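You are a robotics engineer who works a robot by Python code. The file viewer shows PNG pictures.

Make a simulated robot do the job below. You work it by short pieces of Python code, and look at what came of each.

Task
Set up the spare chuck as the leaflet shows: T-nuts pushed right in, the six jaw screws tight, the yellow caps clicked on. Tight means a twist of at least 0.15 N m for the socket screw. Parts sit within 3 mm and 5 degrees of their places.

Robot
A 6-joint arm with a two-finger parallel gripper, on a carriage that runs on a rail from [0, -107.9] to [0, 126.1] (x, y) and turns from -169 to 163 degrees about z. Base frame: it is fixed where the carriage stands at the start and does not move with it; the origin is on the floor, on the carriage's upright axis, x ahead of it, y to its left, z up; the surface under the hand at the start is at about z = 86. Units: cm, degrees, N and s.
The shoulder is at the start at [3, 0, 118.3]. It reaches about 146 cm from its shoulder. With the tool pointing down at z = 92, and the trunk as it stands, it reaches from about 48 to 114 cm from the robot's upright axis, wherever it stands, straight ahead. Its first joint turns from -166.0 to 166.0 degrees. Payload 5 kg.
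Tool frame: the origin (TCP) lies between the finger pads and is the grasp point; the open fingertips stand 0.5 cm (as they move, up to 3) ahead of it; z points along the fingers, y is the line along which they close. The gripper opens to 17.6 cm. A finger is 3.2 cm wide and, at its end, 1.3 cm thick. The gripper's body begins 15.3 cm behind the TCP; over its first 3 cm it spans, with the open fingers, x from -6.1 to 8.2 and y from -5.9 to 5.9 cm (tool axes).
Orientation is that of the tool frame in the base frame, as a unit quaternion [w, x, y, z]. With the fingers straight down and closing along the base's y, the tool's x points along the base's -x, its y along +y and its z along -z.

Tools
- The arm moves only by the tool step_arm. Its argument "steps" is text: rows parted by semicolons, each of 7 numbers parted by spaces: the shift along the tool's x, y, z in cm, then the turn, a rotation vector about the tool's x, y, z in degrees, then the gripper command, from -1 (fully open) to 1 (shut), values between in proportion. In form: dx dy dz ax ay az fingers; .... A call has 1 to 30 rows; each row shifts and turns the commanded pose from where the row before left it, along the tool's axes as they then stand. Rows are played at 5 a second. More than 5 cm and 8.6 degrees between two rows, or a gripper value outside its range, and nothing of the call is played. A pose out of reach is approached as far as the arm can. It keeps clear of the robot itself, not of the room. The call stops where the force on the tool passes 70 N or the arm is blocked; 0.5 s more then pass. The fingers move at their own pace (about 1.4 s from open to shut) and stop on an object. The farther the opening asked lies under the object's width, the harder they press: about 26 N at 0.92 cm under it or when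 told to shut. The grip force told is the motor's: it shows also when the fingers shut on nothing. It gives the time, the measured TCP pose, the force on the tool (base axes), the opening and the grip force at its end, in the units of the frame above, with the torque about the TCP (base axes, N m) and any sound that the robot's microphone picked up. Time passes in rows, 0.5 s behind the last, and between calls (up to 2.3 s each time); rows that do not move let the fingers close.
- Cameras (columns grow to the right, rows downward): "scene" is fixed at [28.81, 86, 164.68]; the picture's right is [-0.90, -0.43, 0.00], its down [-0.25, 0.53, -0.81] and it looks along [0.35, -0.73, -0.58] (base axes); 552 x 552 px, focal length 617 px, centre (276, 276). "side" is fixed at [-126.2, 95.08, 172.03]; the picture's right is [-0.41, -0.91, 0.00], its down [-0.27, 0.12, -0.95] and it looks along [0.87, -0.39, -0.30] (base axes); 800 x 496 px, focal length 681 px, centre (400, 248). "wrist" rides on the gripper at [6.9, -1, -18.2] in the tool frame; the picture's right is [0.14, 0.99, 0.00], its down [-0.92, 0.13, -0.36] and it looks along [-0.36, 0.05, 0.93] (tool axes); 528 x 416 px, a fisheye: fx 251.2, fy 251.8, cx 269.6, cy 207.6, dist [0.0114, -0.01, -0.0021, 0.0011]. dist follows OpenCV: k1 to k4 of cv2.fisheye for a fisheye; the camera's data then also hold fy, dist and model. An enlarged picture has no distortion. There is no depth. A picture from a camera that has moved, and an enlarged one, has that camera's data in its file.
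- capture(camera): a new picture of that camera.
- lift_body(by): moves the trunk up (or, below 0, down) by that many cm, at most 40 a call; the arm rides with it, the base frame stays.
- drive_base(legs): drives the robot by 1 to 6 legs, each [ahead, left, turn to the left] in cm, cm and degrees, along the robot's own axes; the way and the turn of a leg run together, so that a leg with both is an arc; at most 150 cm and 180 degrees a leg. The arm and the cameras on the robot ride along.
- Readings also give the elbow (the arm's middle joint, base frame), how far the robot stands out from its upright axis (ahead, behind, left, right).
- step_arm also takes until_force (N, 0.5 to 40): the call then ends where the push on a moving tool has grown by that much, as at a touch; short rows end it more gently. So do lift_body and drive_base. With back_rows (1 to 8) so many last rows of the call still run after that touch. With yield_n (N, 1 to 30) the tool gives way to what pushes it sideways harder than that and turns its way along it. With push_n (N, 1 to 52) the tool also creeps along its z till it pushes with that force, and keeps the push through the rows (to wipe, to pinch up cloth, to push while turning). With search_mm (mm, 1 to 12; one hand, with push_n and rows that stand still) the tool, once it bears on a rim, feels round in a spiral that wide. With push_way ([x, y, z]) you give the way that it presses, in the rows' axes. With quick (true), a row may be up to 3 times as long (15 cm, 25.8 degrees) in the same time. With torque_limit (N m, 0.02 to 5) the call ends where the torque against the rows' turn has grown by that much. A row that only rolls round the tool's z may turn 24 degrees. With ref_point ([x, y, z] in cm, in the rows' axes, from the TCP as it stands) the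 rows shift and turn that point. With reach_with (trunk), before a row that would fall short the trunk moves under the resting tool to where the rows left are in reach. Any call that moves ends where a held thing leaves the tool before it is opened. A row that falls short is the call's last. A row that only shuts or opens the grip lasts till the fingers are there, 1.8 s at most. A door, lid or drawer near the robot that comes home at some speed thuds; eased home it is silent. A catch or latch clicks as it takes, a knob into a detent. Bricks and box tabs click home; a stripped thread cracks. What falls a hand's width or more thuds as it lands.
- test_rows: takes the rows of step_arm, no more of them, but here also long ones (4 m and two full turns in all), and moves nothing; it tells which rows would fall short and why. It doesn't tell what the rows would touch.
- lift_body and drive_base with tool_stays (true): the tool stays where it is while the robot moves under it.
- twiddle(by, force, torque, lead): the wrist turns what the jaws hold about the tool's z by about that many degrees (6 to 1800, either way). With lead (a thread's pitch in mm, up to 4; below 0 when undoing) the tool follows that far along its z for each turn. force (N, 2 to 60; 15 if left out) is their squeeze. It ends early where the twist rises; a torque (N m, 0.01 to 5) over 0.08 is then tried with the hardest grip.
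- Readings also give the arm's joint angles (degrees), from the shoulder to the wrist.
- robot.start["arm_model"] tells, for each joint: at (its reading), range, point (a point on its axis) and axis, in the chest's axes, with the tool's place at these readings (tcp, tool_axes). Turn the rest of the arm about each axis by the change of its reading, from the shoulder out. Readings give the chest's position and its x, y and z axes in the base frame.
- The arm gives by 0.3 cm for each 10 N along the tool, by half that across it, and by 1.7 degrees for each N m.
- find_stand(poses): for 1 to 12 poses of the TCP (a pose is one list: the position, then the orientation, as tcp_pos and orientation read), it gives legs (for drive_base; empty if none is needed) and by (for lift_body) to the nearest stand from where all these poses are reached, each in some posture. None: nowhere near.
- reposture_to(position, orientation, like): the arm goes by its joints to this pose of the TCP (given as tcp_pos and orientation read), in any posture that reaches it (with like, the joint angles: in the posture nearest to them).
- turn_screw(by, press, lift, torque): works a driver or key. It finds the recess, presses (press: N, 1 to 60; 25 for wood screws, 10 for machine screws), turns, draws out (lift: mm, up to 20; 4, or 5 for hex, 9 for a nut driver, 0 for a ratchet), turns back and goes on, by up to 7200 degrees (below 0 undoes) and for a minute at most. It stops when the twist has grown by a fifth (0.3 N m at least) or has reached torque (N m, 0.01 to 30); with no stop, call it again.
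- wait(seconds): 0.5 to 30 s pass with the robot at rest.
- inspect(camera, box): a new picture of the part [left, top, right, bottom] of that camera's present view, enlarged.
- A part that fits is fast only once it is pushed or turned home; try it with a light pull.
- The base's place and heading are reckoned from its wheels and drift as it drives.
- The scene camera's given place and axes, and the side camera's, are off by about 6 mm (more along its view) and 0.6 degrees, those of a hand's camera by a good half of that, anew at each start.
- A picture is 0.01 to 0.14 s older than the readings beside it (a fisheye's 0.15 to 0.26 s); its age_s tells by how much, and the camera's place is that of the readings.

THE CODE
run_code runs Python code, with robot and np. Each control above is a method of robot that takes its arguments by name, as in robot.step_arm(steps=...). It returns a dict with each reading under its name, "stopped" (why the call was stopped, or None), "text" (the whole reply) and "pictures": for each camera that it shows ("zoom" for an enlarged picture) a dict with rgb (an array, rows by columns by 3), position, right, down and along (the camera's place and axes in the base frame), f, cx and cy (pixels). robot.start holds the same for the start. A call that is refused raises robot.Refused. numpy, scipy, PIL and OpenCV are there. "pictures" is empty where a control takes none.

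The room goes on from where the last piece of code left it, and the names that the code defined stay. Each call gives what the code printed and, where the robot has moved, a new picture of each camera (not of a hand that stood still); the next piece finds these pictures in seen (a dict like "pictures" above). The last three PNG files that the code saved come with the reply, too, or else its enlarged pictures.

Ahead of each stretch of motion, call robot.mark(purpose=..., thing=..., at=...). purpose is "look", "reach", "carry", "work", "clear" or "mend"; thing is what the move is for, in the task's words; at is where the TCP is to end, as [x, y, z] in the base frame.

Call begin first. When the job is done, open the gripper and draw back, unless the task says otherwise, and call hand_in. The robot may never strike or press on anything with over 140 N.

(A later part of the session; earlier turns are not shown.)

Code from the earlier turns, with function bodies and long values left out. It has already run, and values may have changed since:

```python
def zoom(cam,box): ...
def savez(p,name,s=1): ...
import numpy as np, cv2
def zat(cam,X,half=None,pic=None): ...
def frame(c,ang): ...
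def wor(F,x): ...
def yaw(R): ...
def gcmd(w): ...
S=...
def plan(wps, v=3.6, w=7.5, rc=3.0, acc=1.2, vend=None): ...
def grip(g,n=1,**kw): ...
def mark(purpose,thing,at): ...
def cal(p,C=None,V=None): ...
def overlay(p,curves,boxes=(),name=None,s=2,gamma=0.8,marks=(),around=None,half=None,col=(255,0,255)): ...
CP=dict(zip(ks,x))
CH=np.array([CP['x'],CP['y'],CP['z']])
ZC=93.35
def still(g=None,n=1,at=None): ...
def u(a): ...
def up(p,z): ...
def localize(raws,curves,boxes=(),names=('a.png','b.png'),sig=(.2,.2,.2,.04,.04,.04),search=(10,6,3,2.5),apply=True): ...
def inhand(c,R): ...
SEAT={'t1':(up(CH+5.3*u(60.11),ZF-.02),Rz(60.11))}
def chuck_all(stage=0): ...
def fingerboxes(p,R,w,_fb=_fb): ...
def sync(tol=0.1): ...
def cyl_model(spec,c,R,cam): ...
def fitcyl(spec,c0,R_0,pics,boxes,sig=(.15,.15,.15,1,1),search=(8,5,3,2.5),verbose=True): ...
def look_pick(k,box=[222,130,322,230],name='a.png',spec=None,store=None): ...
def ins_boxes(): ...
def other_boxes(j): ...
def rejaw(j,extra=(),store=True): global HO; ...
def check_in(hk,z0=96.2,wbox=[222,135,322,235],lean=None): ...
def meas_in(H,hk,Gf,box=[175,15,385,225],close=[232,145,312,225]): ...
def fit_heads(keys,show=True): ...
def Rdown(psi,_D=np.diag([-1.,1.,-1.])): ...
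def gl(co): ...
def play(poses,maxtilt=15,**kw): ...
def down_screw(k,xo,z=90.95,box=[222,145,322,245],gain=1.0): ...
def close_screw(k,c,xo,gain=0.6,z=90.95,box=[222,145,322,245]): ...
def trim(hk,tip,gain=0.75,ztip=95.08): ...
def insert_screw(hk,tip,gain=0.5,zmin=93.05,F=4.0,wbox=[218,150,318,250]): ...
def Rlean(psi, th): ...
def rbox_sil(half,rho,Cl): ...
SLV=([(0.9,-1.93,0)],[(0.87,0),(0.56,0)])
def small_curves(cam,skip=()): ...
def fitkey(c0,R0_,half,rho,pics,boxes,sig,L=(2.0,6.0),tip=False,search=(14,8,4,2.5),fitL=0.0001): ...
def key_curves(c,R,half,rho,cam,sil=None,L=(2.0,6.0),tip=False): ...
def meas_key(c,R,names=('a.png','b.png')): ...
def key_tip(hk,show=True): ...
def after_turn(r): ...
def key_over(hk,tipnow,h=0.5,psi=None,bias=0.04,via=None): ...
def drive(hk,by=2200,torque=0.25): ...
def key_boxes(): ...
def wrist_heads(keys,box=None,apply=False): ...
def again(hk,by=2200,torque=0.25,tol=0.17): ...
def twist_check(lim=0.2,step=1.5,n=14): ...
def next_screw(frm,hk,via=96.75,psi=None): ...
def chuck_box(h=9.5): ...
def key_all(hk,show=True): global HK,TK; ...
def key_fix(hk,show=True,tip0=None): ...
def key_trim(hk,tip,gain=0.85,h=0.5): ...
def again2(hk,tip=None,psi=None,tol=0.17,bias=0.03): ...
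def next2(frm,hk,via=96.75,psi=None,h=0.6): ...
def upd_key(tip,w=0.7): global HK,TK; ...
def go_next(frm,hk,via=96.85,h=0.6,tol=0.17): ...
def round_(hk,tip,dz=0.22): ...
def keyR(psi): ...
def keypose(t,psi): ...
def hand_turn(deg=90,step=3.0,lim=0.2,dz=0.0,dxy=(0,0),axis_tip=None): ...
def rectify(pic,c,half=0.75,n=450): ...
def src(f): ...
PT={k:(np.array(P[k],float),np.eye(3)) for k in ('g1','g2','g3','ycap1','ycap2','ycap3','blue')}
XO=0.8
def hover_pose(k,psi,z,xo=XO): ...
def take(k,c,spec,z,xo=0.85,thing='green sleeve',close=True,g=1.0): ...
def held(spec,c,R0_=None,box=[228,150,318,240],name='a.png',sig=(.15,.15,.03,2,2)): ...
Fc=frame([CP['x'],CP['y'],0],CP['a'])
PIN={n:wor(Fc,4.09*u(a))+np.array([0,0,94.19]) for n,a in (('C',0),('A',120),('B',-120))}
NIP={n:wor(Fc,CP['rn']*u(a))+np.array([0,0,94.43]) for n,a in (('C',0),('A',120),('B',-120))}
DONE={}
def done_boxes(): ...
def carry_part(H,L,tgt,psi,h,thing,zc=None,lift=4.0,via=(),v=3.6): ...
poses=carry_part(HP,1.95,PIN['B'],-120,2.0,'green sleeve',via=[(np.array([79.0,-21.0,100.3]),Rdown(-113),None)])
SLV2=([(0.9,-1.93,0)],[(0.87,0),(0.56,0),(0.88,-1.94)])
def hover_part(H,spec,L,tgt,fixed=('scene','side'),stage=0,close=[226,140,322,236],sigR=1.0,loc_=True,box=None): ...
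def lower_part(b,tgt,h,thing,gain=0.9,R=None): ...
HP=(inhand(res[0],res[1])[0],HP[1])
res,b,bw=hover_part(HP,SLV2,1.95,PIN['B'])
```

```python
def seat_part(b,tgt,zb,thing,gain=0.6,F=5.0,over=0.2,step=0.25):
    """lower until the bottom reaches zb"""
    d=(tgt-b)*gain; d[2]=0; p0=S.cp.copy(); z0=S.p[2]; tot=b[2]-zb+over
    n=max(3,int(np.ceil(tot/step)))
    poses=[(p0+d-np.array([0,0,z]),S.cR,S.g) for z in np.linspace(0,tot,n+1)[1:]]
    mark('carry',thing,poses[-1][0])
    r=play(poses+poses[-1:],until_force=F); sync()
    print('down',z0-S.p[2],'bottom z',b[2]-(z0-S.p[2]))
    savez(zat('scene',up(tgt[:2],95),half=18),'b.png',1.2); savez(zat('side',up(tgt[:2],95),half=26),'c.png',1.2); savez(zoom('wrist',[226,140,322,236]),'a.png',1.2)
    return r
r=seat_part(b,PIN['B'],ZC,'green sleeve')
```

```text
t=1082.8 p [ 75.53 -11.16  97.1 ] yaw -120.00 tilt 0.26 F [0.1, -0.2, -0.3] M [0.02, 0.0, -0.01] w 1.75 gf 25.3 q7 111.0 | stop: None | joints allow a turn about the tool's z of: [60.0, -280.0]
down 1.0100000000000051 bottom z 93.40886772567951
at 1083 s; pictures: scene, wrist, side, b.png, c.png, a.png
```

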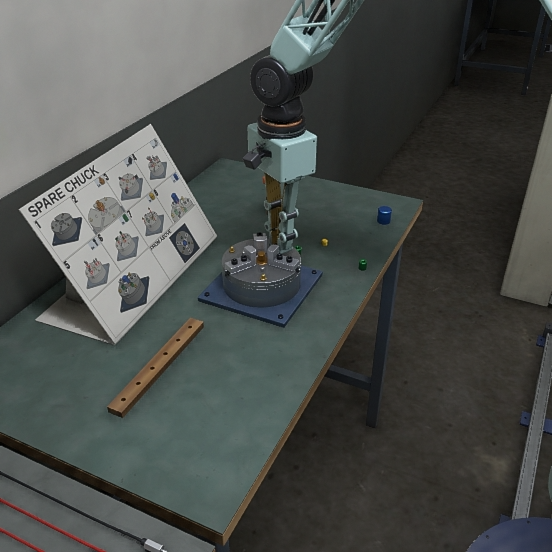

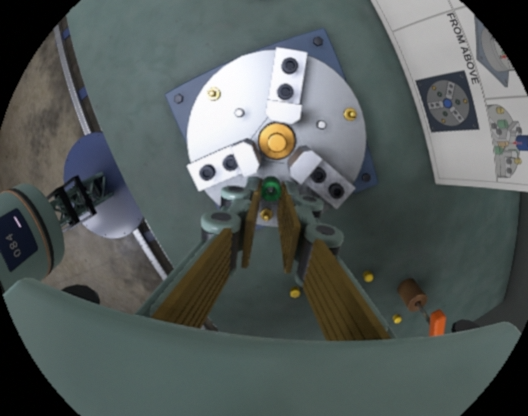

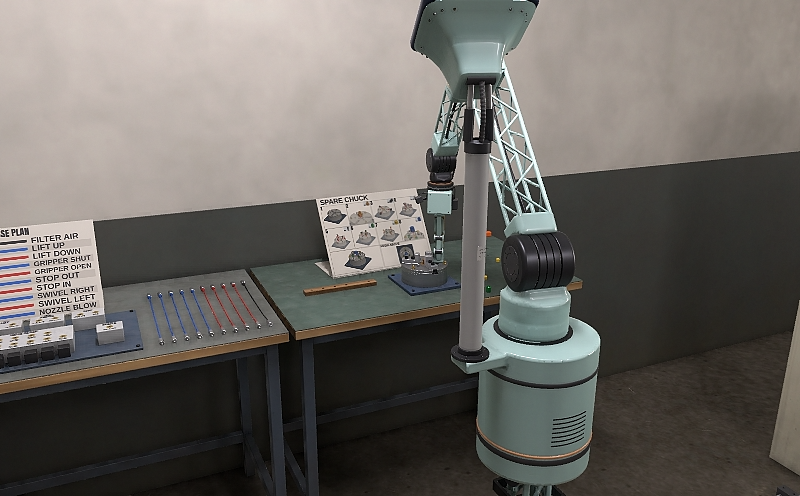

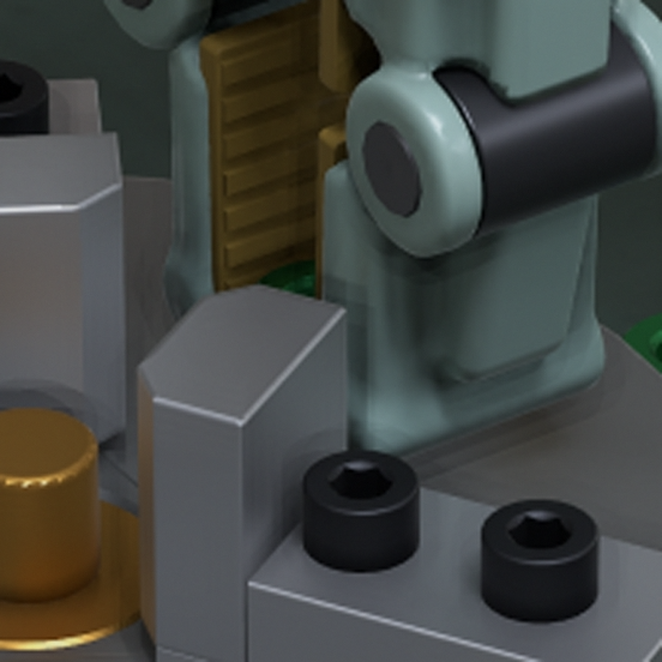

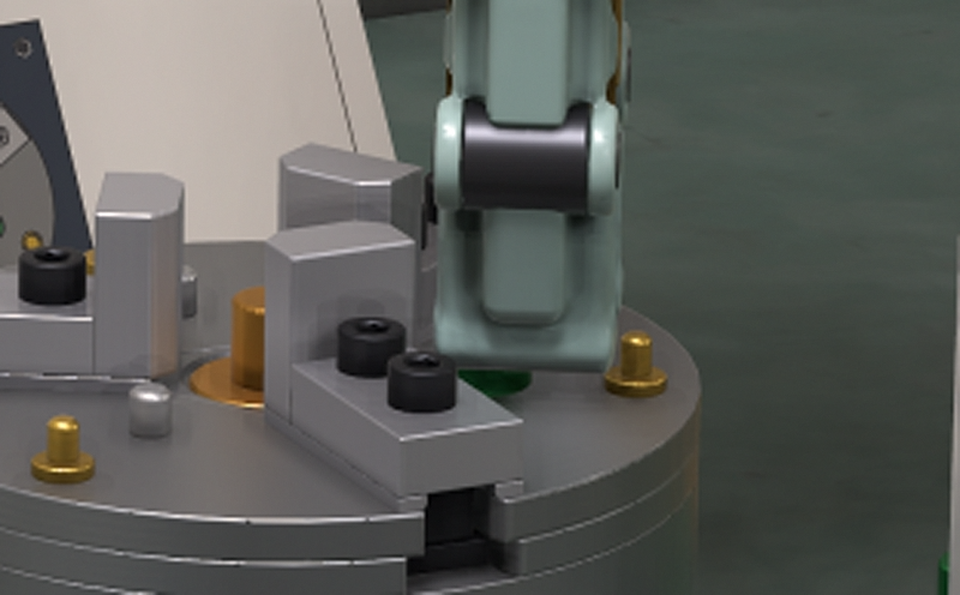

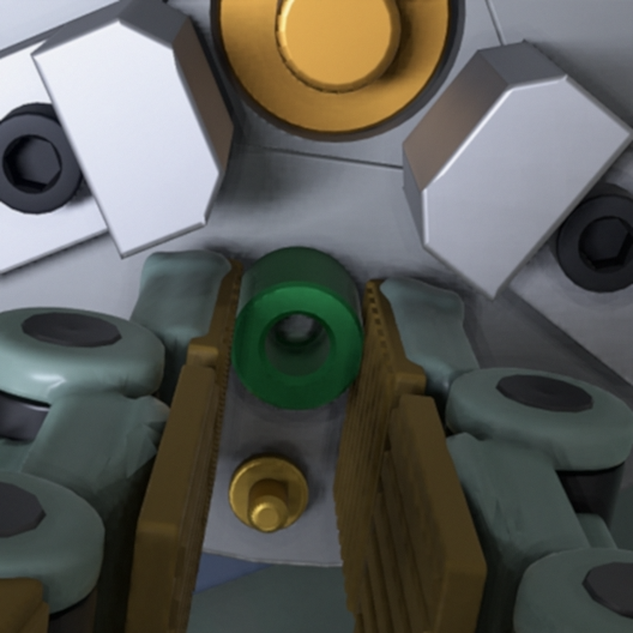

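```python
DONE['gB']=(SLV,up(PIN['B'][:2],95.3))
def leave_to(k,psi,wrel,wnext,thing,nxt,z=91.9,xo=XO,zc=101.0,zc2=None,via=(),check=None):
    tg,R=hover_pose(k,psi,z,xo)
    mark('clear',thing,up(S.cp[:2],zc))
    grip(gcmd(wrel),n=1); sync()
    mark('reach',nxt,tg); p0=S.cp.copy()
    poses=plan([(up(p0[:2],zc),None,None)]+list(via)+[(up(tg[:2],zc2 or zc-2),R,gcmd(wnext)),(tg,R,None)],rc=1.3)
    print(len(poses),[tuple(q[0].round(1).tolist())+(round(yaw(q[1])),) for q in poses])
    return poses
poses=leave_to('g2',-60,2.35,3.0,'green sleeve','green sleeve',zc=101.3,zc2=99.5)
ok=all(q[0][2]>100.0 or np.linalg.norm(q[0][:2]-S.cp[:2])<0.15 or np.linalg.norm(q[0][:2]-CH[:2])>12 for q in poses); print(ok)
if ok:
    r=play(poses+still(n=3,at=poses[-1])); sync()
    c=look_pick('g2',spec=SLV2,store=PT)
    savez(zat('side',up(PIN['B'][:2],95),half=26),'c.png',1.2)
```

```text
t=1083.6 p [ 75.53 -11.16  97.11] yaw -120.00 tilt 0.26 F [-0.4, -0.4, -0.3] M [0.02, 0.01, -0.01] w 2.35 gf 0.0 q7 111.1 | stop: None | mean force: [-0.26, 0.02, -0.03] joints allow a turn about the tool's z of: [60.0, -280.0]
14 [(75.6, -11.2, 97.8, -120), (75.6, -11.2, 99.8, -120), (75.7, -11.9, 101.2, -116), (75.8, -13.3, 101.0, -109), (76.0, -14.7, 100.7, -102), (76.1, -16.1, 100.5, -94), (76.3, -17.5, 100.3, -87), (76.4, -18.9, 100.1, -79), (76.6, -20.3, 99.9, -72), (76.7, -21.7, 99.6, -64), (76.8, -22.6, 98.0, -60), (76.8, -22.6, 94.8, -60), (76.8, -22.6, 92.7, -60), (76.8, -22.6, 91.9, -60)]
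True
t=1087.1 p [ 76.75 -22.37  91.88] yaw -59.84 tilt 0.23 F [1.0, 0.3, 0.3] M [0.01, 0.01, 0.02] w 2.95 gf 0.1 q7 43.0 | stop: None | mean force: [-0.1, -0.05, -0.18] joints allow a turn about the tool's z of: [130.0, -210.0]
fit n=102 inl=0.59 med=0.52px x [-0.005 -0.19  -0.005 -0.    -0.002] sd [0.003 0.004 0.01  0.01  0.01 ]
cyl at [ 76.382 -22.055  87.96 ] axis lean [-0.002  0.   ]
in hand [ 0.638 -0.099  3.87 ]
at 1087 s; pictures: scene, wrist, side, a.png, c.png
```

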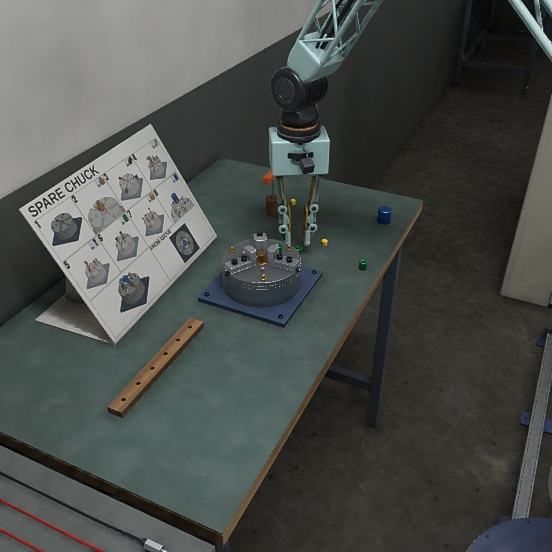

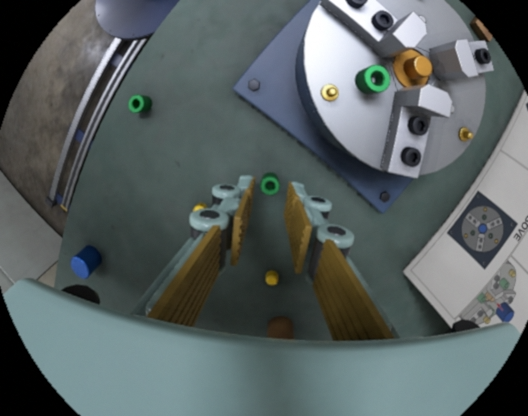

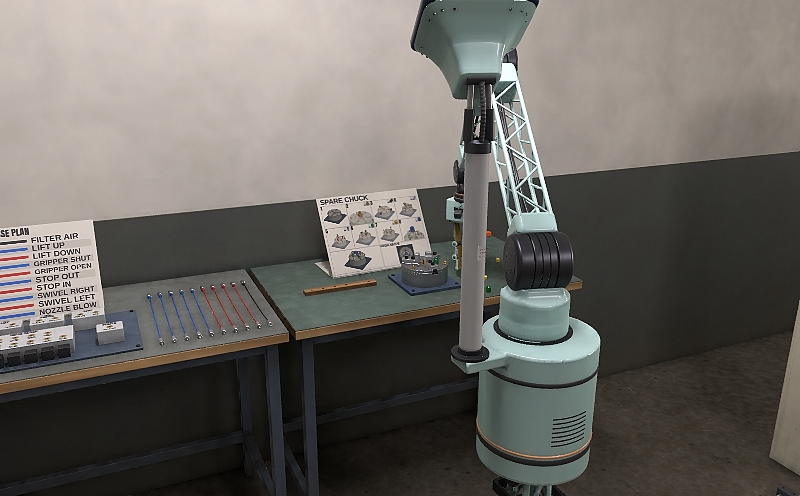

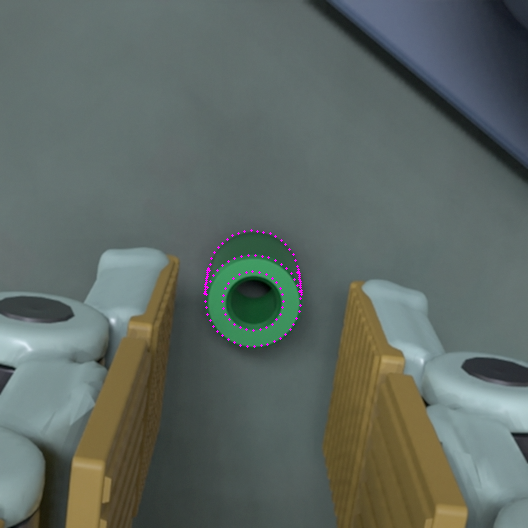

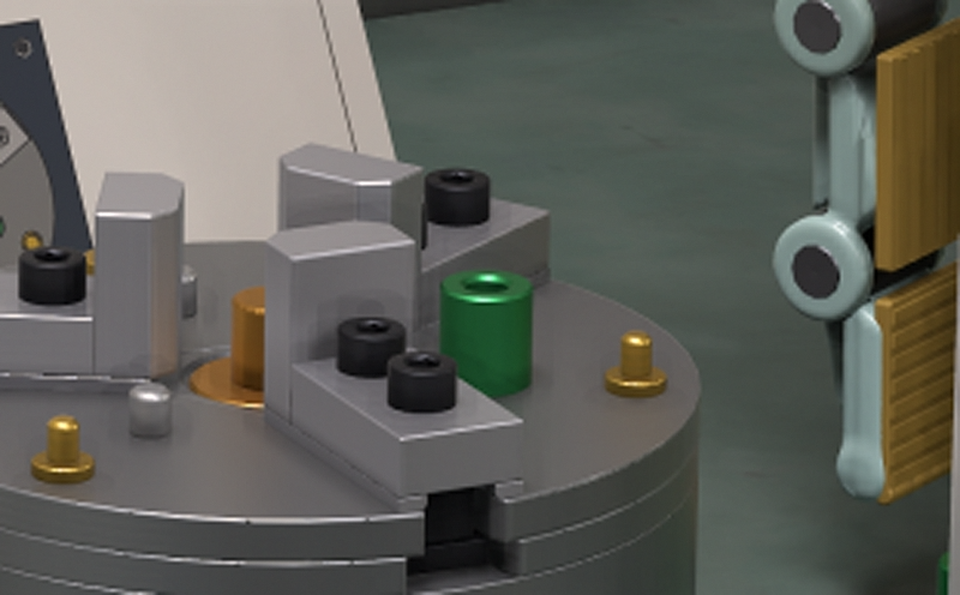

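```python
HP=take('g2',c,SLV2,89.55,xo=0.9)
assert abs(S.last['width']-1.76)<0.1 and abs(HP[0][0]-0.85)<0.25
HP=(HP[0]+np.array([0,0,0.1]),np.diag([1.,-1,-1]))
poses=carry_part(HP,1.95,PIN['C'],0,2.0,'green sleeve',lift=9.5,via=[(np.array([79.0,-17.0,101.6]),Rdown(-39),None)],zc=101.6)
lowest=min((q[0]+q[1]@HP[0])[2]-1.95 for q in poses[:-2] if np.linalg.norm(q[0][:2]-CH[:2])<12.5); print(lowest)
assert lowest>96.9
r=play(poses+still(n=3,at=poses[-1])); sync()
res,b,bw=hover_part(HP,SLV2,1.95,PIN['C'])
```

```text
t=1089.0 p [ 76.79 -22.52  89.66] yaw -59.84 tilt 0.23 F [0.7, 0.3, 0.1] M [0.02, 0.02, 0.01] w 1.78 gf 25.5 q7 42.7 | stop: None | mean force: [0.04, -0.08, -0.08] joints allow a turn about the tool's z of: [130.0, -210.0]
in hand [ 0.864 -0.047  1.599] axis [-0.126 -1.472]
14 [(76.4, -21.9, 86.7, -60), (76.4, -21.9, 88.7, -60), (76.4, -21.9, 91.9, -60), (76.4, -21.7, 95.1, -60), (77.0, -20.0, 96.3, -53), (77.7, -18.1, 97.2, -45), (78.4, -16.3, 97.9, -38), (79.1, -14.4, 98.0, -31), (79.8, -12.7, 98.0, -23), (80.5, -10.9, 98.0, -16), (81.2, -9.1, 98.0, -9), (81.9, -7.5, 97.9, -2), (82.1, -7.0, 97.0, 0), (82.1, -7.0, 96.2, 0)]
97.18174954639179
t=1092.5 p [82.81 -6.86 99.84] yaw -0.11 tilt 0.11 F [-0.4, 0.1, 0.6] M [0.02, 0.02, 0.01] w 1.78 gf 25.7 q7 -4.9 | stop: None | mean force: [0.39, -0.28, -0.2] joints allow a turn about the tool's z of: [170.0, -160.0]
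fit n=756 inl=0.68 med=0.50px x [ 0.032 -0.029  0.033  0.032  0.07  -0.009] sd [0.011 0.011 0.005 0.026 0.026 0.013]
pose [82.852 -6.942 99.872] was [82.82  -6.913 99.839] off to reading [ 0.042 -0.082  0.032] yaw 0.03 tilt [-0.136 -0.064]
in hand [0.819 0.003 1.696] lean [ 1.518 -0.46 ] | bottom-target: wrist [-0.099  0.038  2.02 ] all [-0.106  0.034  2.039]
at 1093 s; pictures: scene, wrist, side, a.png, b.png, c.png
```

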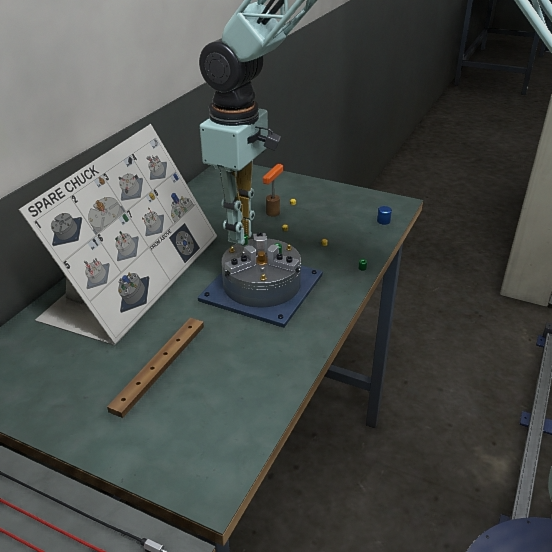

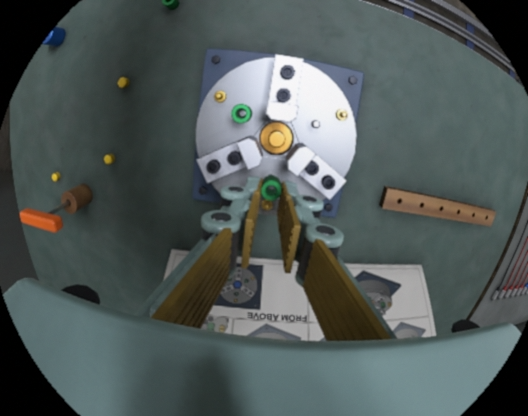

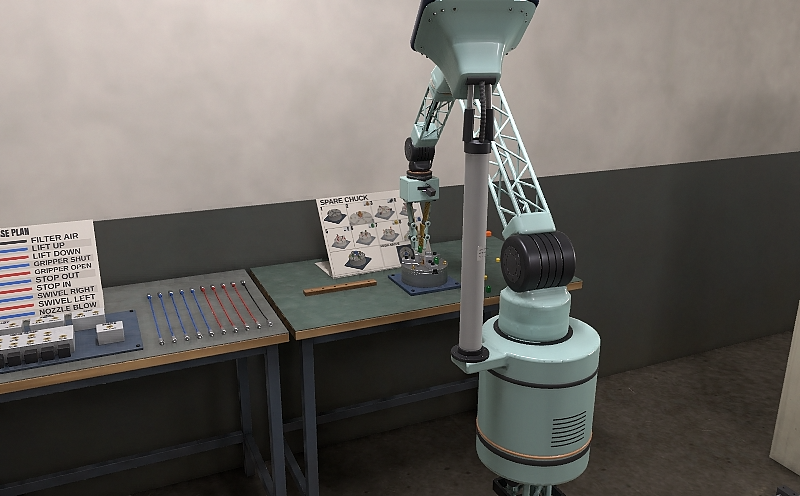

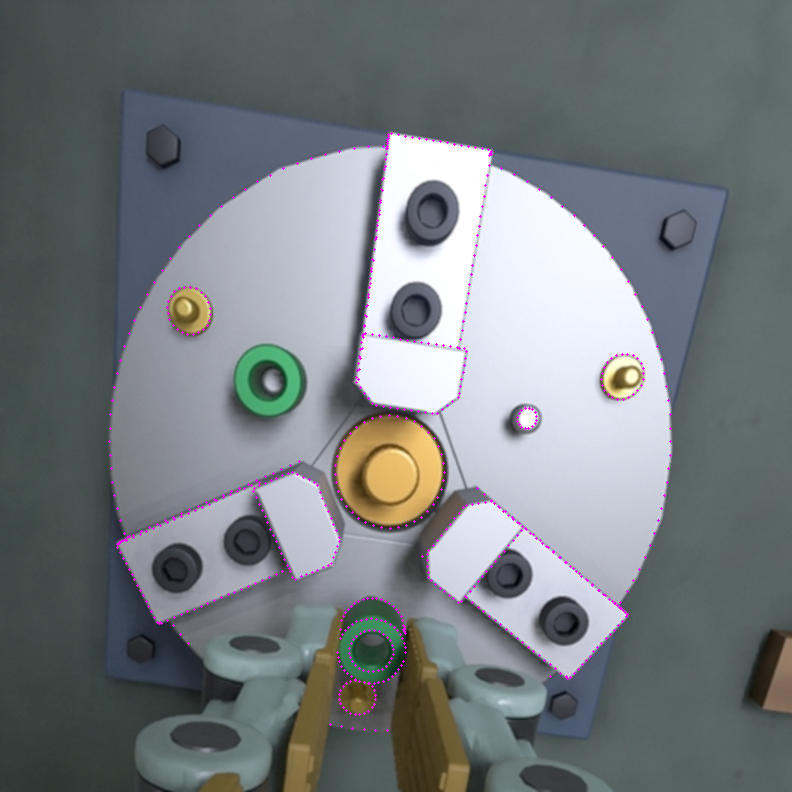

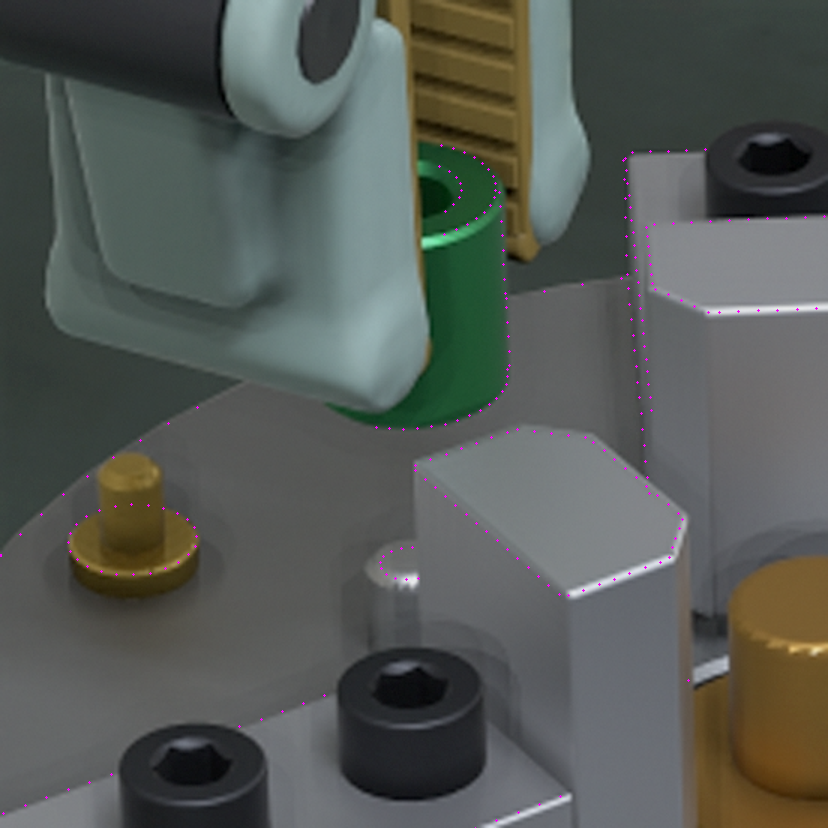

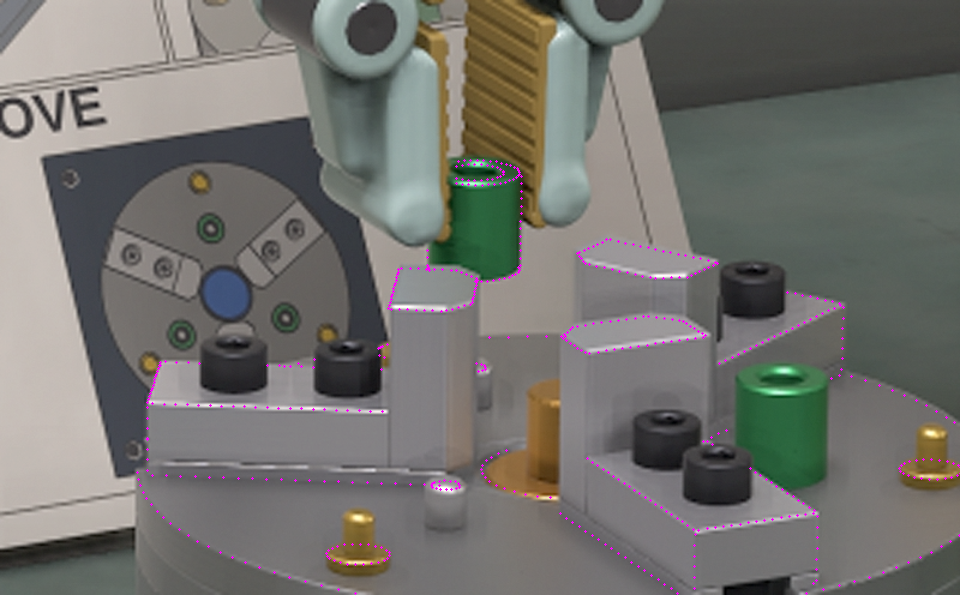

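```python
def finish_sleeve(n,res,b):
    global HP
    HP=(inhand(res[0],res[1])[0],HP[1])
    lower_part(b,PIN[n],0.4,'green sleeve')
    res,b,bw=hover_part(HP,SLV2,1.95,PIN[n])
    if np.linalg.norm((b-PIN[n])[:2])<0.16 and b[2]-PIN[n][2]>0.08:
        return seat_part(b,PIN[n],ZC,'green sleeve'),res,b
    print('NOT ALIGNED'); return None,res,b
r,res,b=finish_sleeve('C',res,b)
```

```text
t=1093.4 p [83.14 -7.07 98.29] yaw -0.11 tilt 0.11 F [0.3, -0.7, -0.7] M [0.01, -0.04, 0.01] w 1.78 gf 25.2 q7 -5.0 | stop: None | mean force: [0.51, -0.13, -0.8] joints allow a turn about the tool's z of: [170.0, -160.0]
fit n=727 inl=0.70 med=0.49px x [ 0.167 -0.162 -0.028  0.044  0.111  0.005] sd [0.01  0.01  0.005 0.025 0.025 0.013]
pose [83.114 -7.135 98.206] was [82.947 -6.973 98.234] off to reading [-0.026 -0.065 -0.084] yaw -0.05 tilt [-0.074 -0.103]
in hand [0.848 0.014 1.649] lean [ 1.323 -0.036] | bottom-target: wrist [ 0.149 -0.156  0.364] all [ 0.136 -0.161  0.418]
NOT ALIGNED
at 1093 s; pictures: scene, wrist, side, a.png, b.png, c.png
```

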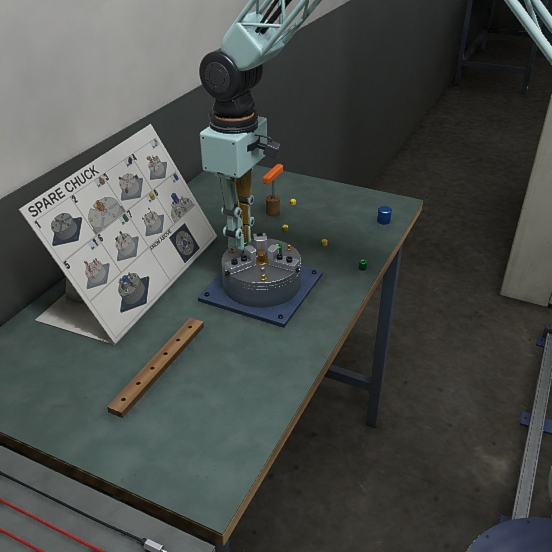

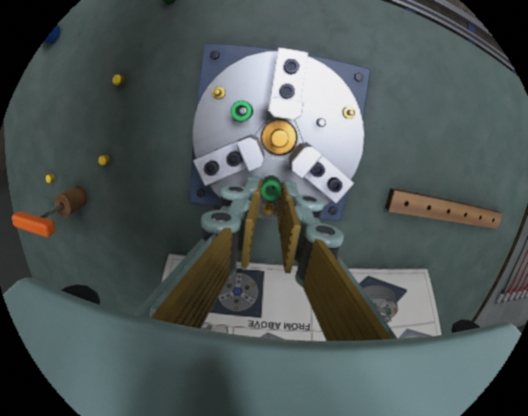

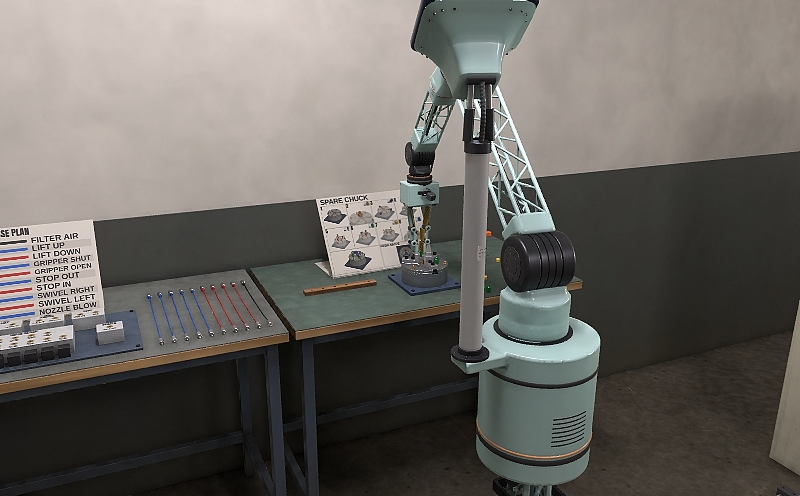

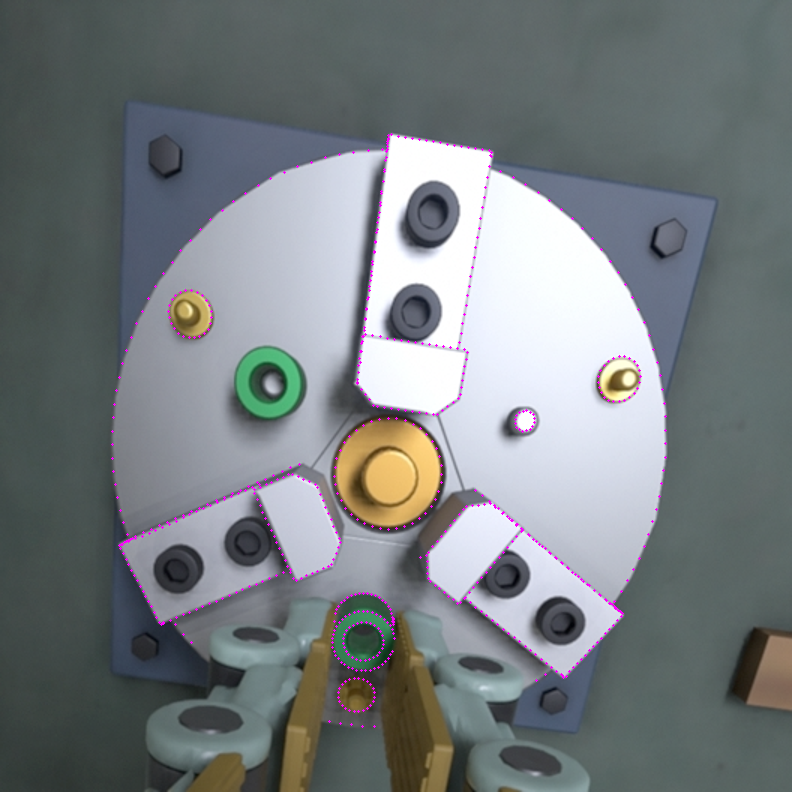

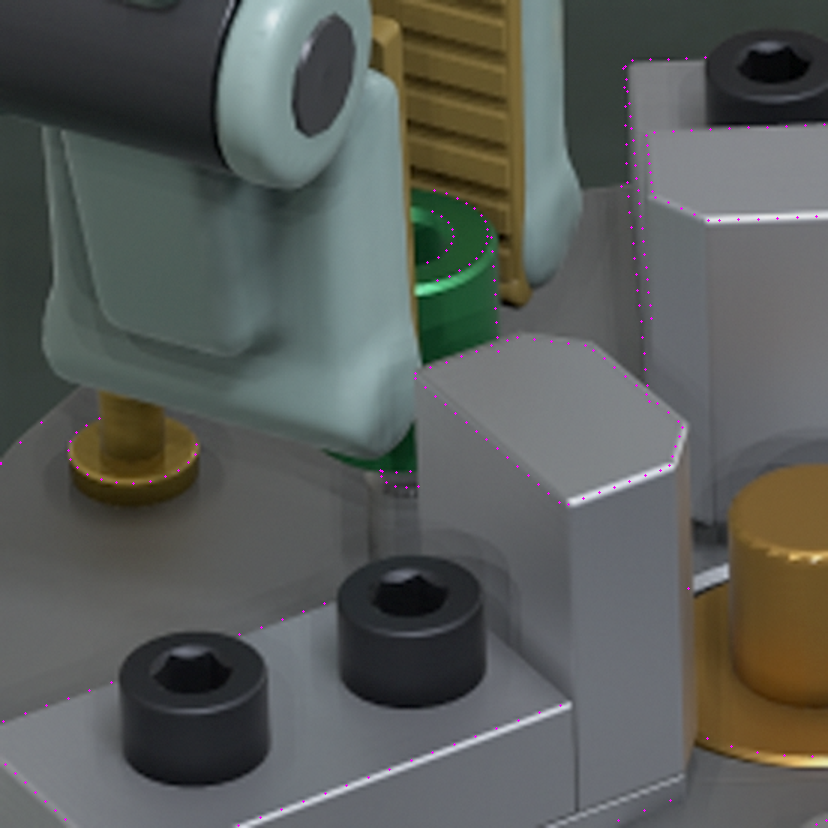

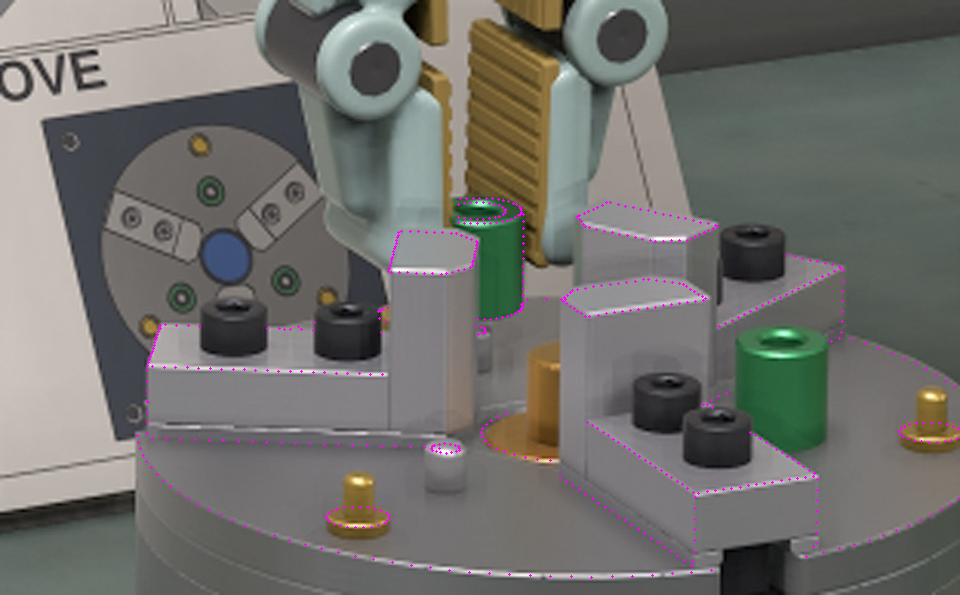

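```python
def seat_part(b,tgt,zb,thing,gain=0.6,F=5.0,over=0.2,step=0.25,pre=0):
    """lower until the bottom reaches zb"""
    d=(tgt-b)*gain; d[2]=0; p0=S.cp.copy(); z0=S.p[2]; tot=b[2]-zb+over
    n=max(3,int(np.ceil(tot/step)))
    poses=[(p0+d-np.array([0,0,0.08]),S.cR,S.g)]*pre+[(p0+d-np.array([0,0,z]),S.cR,S.g) for z in np.linspace(0,tot,n+1)[1:]]
    mark('carry',thing,poses[-1][0])
    r=play(poses+poses[-1:],until_force=F); sync()
    print('down',z0-S.p[2],'bottom z',b[2]-(z0-S.p[2]))
    savez(zat('scene',up(tgt[:2],95),half=18),'b.png',1.2); savez(zat('side',up(tgt[:2],95),half=26),'c.png',1.2); savez(zoom('wrist',[226,140,322,236]),'a.png',1.2)
    return r
r=seat_part(b,PIN['C'],ZC,'green sleeve',gain=0.75,pre=1)
```

```text
t=1095.5 p [82.88 -6.93 97.1 ] yaw 0.00 tilt 0.16 F [0.7, 0.8, 0.8] M [0.01, -0.02, -0.02] w 1.78 gf 25.6 q7 -5.1 | stop: stopped in row 8: the force on the tool changed by as much as was asked; the commanded pose now lies on the row's line, as far along as the tool got | joints allow a turn about the tool's z of: [170.0, -160.0] stopped in row 8: the force on the tool changed by as much as was asked; the commanded pose now lies on the row's line, as far along as the tool got
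  now at [83.012 -7.014 97.016]
down 1.190000000000012 bottom z 93.41784330989235
at 1096 s; pictures: scene, wrist, side, b.png, c.png, a.png
```

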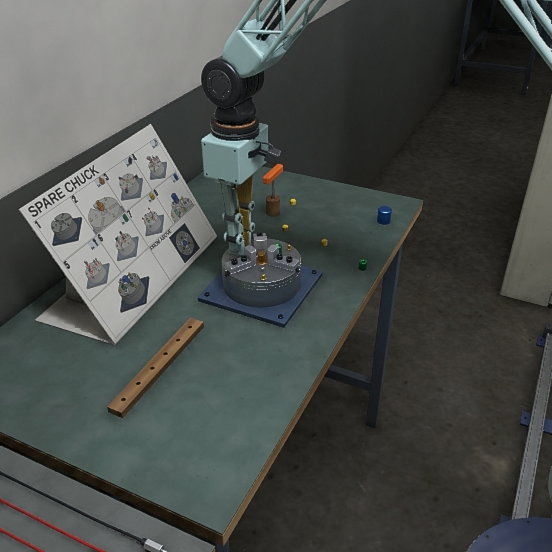

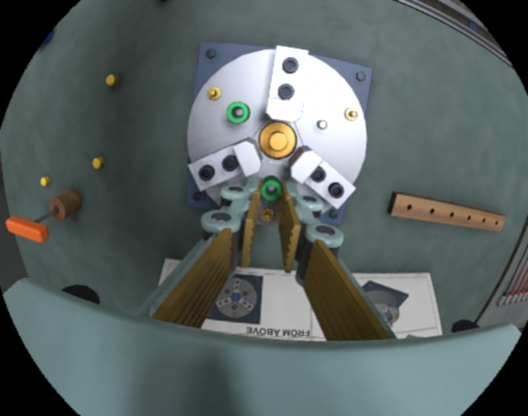

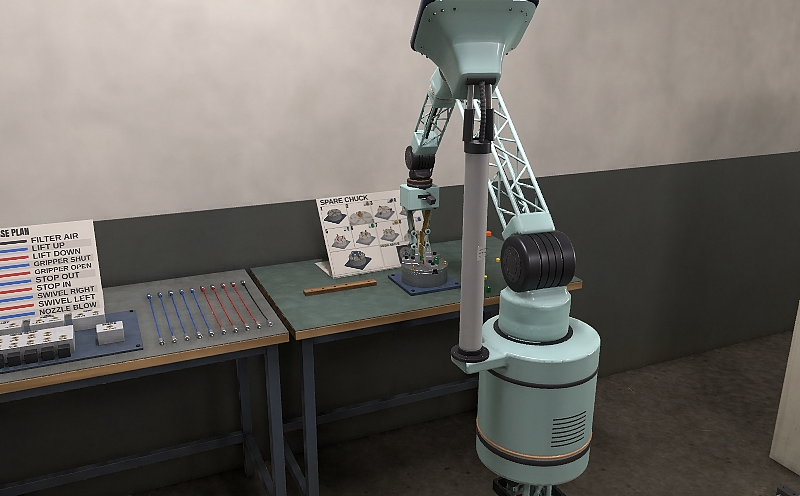

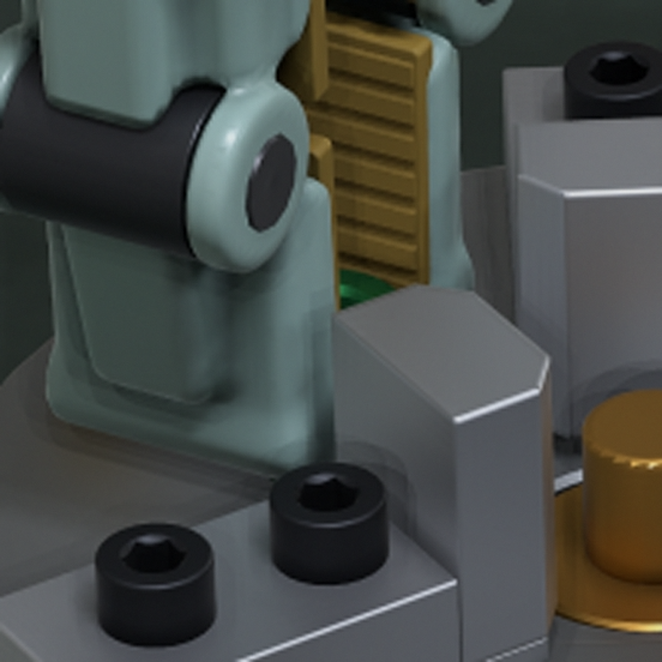

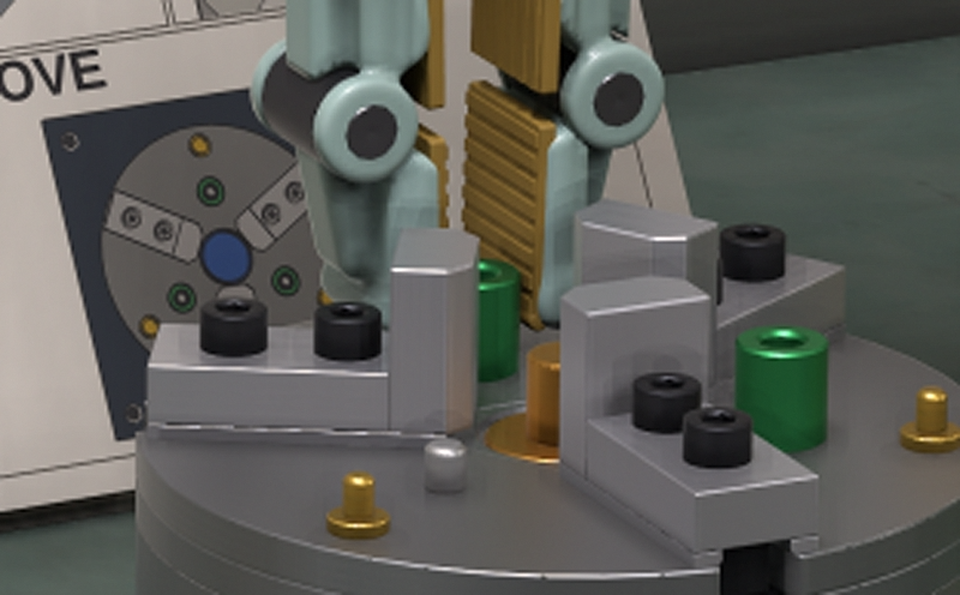

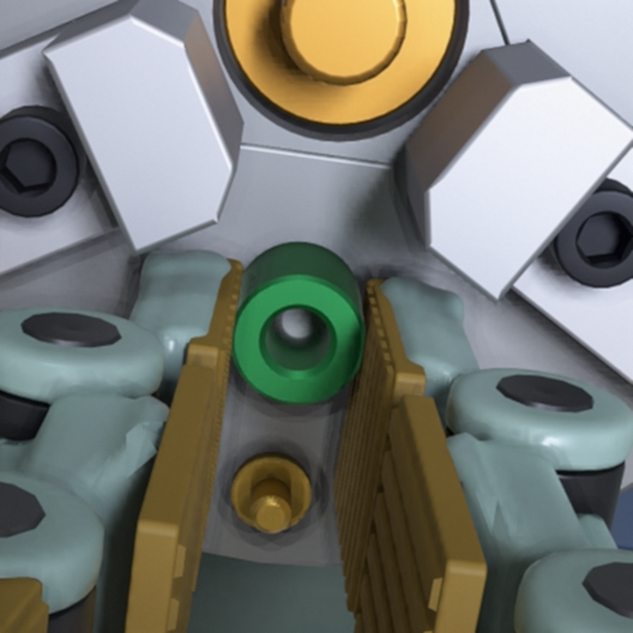

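```python
DONE['gC']=(SLV,up(PIN['C'][:2],95.3))
poses=leave_to('g1',60,2.35,3.0,'green sleeve','green sleeve',zc=101.8,zc2=97.0,via=[(np.array([72.0,-14.8,101.0]),Rdown(30),None)])
def safe(poses,zmin=100.3,rad=10.5): return all(q[0][2]>zmin or np.linalg.norm(q[0][:2]-S.cp[:2])<0.2 or np.linalg.norm(q[0][:2]-CH[:2])>rad for q in poses)
ok=safe(poses); print(ok)
if ok:
    r=play(poses+still(n=3,at=poses[-1])); sync()
    c=look_pick('g1',spec=SLV2,store=PT)
    savez(zat('scene',up(CH[:2],95),half=42),'c.png',1.5)
```

```text
t=1096.1 p [82.87 -6.93 97.1 ] yaw 0.00 tilt 0.16 F [-0.2, 0.2, 0.0] M [-0.01, -0.04, -0.04] w 2.38 gf 0.1 q7 -5.1 | stop: None | mean force: [0.37, 0.07, -0.03] joints allow a turn about the tool's z of: [170.0, -160.0]
14 [(82.9, -7.0, 97.8, 0), (82.9, -7.0, 99.7, 0), (82.1, -7.6, 101.7, 2), (79.6, -9.4, 101.6, 9), (77.0, -11.2, 101.4, 16), (74.5, -13.0, 101.2, 23), (71.9, -14.9, 100.9, 30), (69.4, -16.7, 100.0, 37), (66.9, -18.5, 99.1, 44), (64.4, -20.3, 98.1, 52), (62.0, -22.1, 97.1, 59), (61.4, -22.5, 94.6, 60), (61.4, -22.5, 92.7, 60), (61.4, -22.5, 91.9, 60)]
True
t=1099.6 p [ 61.62 -22.45  91.64] yaw 59.84 tilt 0.11 F [0.0, 0.4, -0.4] M [0.0, -0.01, -0.03] w 2.97 gf 0.0 q7 -81.2 | stop: None | mean force: [0.25, 0.22, -0.47] joints allow a turn about the tool's z of: [250.0, -90.0]
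fit n=105 inl=0.66 med=0.51px x [-0.102  0.128 -0.001  0.    -0.002] sd [0.003 0.004 0.01  0.01  0.01 ]
cyl at [ 60.931 -23.038  87.966] axis lean [-0.002 -0.   ]
in hand [0.789 0.237 3.624]
at 1100 s; pictures: scene, wrist, side, a.png, c.png
```

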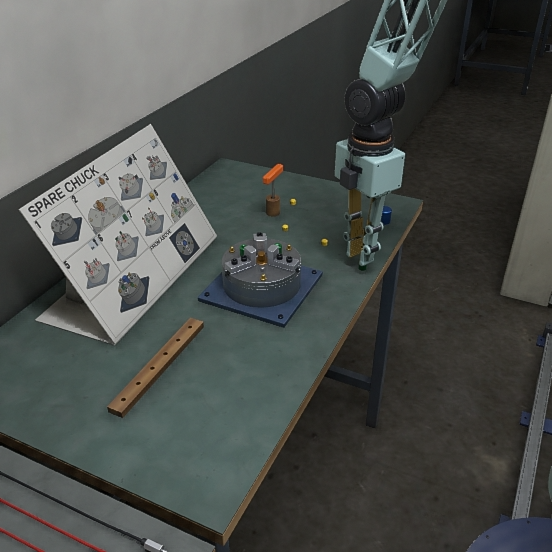

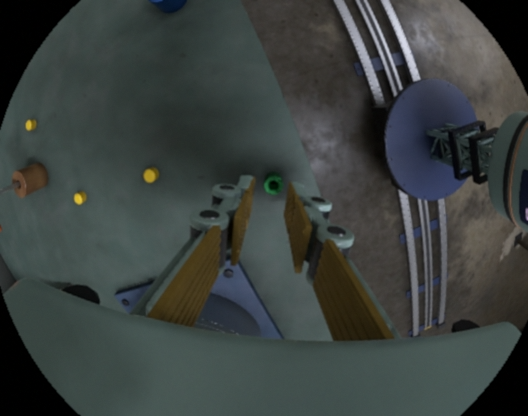

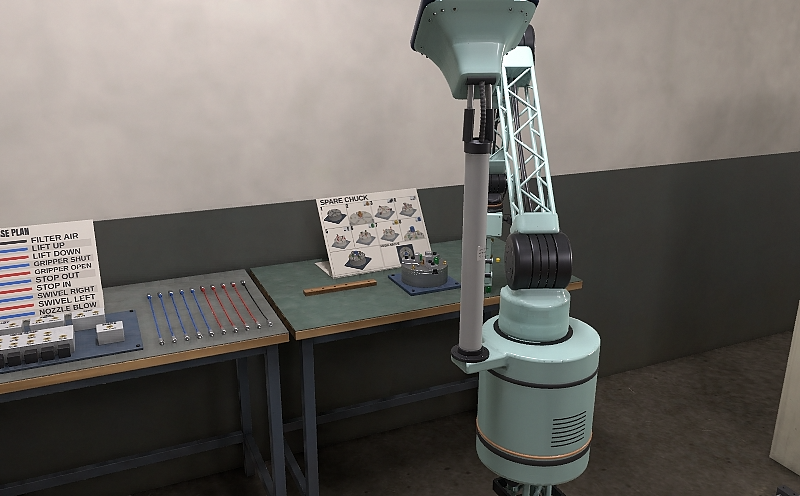

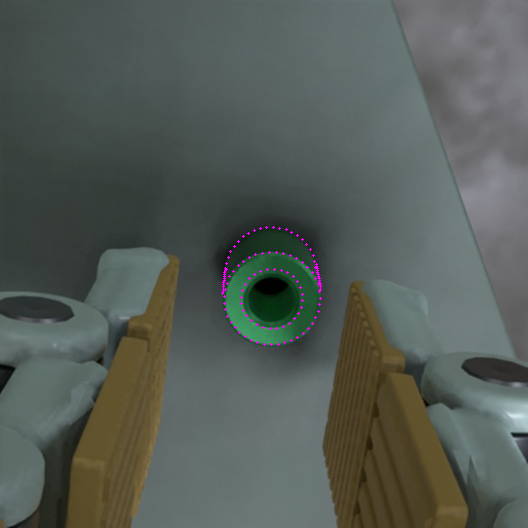

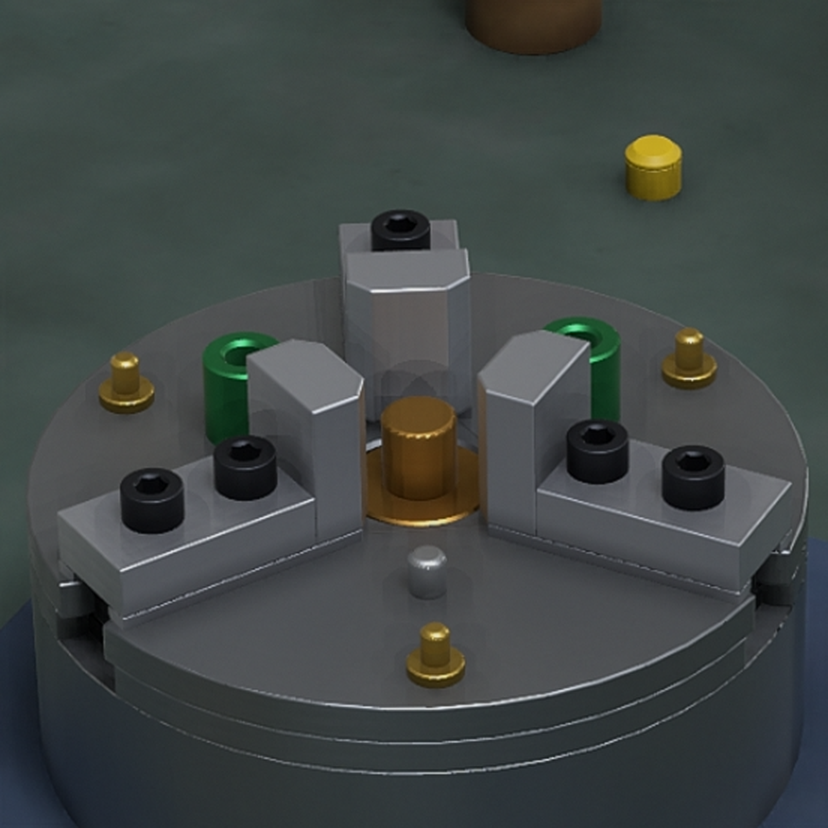

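```python
HP=take('g1',c,SLV2,89.55,xo=0.88)
assert abs(S.last['width']-1.76)<0.1 and abs(HP[0][0]-0.85)<0.25
HP=(HP[0]+np.array([0,0,0.08]),np.diag([1.,-1,-1]))
poses=carry_part(HP,1.95,PIN['A'],120,2.0,'green sleeve',lift=5,via=[(np.array([69.3,-11.2,101.4]),Rdown(95),None)],zc=101.5)
lowest=min((q[0]+q[1]@HP[0])[2]-1.95 for q in poses[:-2] if np.linalg.norm(q[0][:2]-CH[:2])<11.5); print(lowest)
assert lowest>96.5
r=play(poses+still(n=3,at=poses[-1])); sync()
res,b,bw=hover_part(HP,SLV2,1.95,PIN['A'])
```

```text
t=1101.5 p [ 61.39 -22.21  89.68] yaw 59.84 tilt 0.11 F [-0.4, -0.7, 0.0] M [-0.01, 0.02, 0.0] w 1.8 gf 25.6 q7 -81.0 | stop: None | mean force: [-0.07, 0.01, -0.24] joints allow a turn about the tool's z of: [250.0, -90.0]
in hand [0.943 0.001 1.582] axis [0.802 0.655]
13 [(60.9, -23.1, 86.7, 60), (60.9, -23.1, 88.7, 60), (61.3, -22.5, 91.2, 62), (63.0, -20.4, 92.7, 69), (64.7, -18.2, 94.0, 76), (66.5, -15.9, 95.4, 83), (68.2, -13.7, 96.8, 90), (70.0, -11.4, 97.8, 97), (71.8, -8.9, 97.8, 104), (73.7, -6.4, 97.9, 111), (75.4, -4.2, 97.8, 118), (75.9, -3.4, 97.0, 120), (75.9, -3.4, 96.2, 120)]
96.82599349828742
t=1104.8 p [ 75.16  -2.49 100.06] yaw 120.10 tilt 0.23 F [-0.2, -0.1, 0.7] M [0.0, -0.03, -0.02] w 1.8 gf 25.7 q7 -122.5 | stop: None | mean force: [0.06, -0.28, -0.39] joints allow a turn about the tool's z of: [290.0, -50.0]
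fit n=712 inl=0.61 med=0.56px x [ 0.08  -0.008  0.099  0.096  0.027 -0.016] sd [0.012 0.012 0.006 0.027 0.027 0.015]
pose [ 75.25   -2.621 100.009] was [75.17  -2.612 99.91 ] off to reading [ 0.09  -0.131 -0.051] yaw 120.01 tilt [0.185 0.245]
in hand [0.866 0.031 1.677] lean [-0.036 -1.583] | bottom-target: wrist [-0.229  0.086  2.208] all [-0.278  0.105  2.19 ]
at 1105 s; pictures: scene, wrist, side, a.png, b.png, c.png
```

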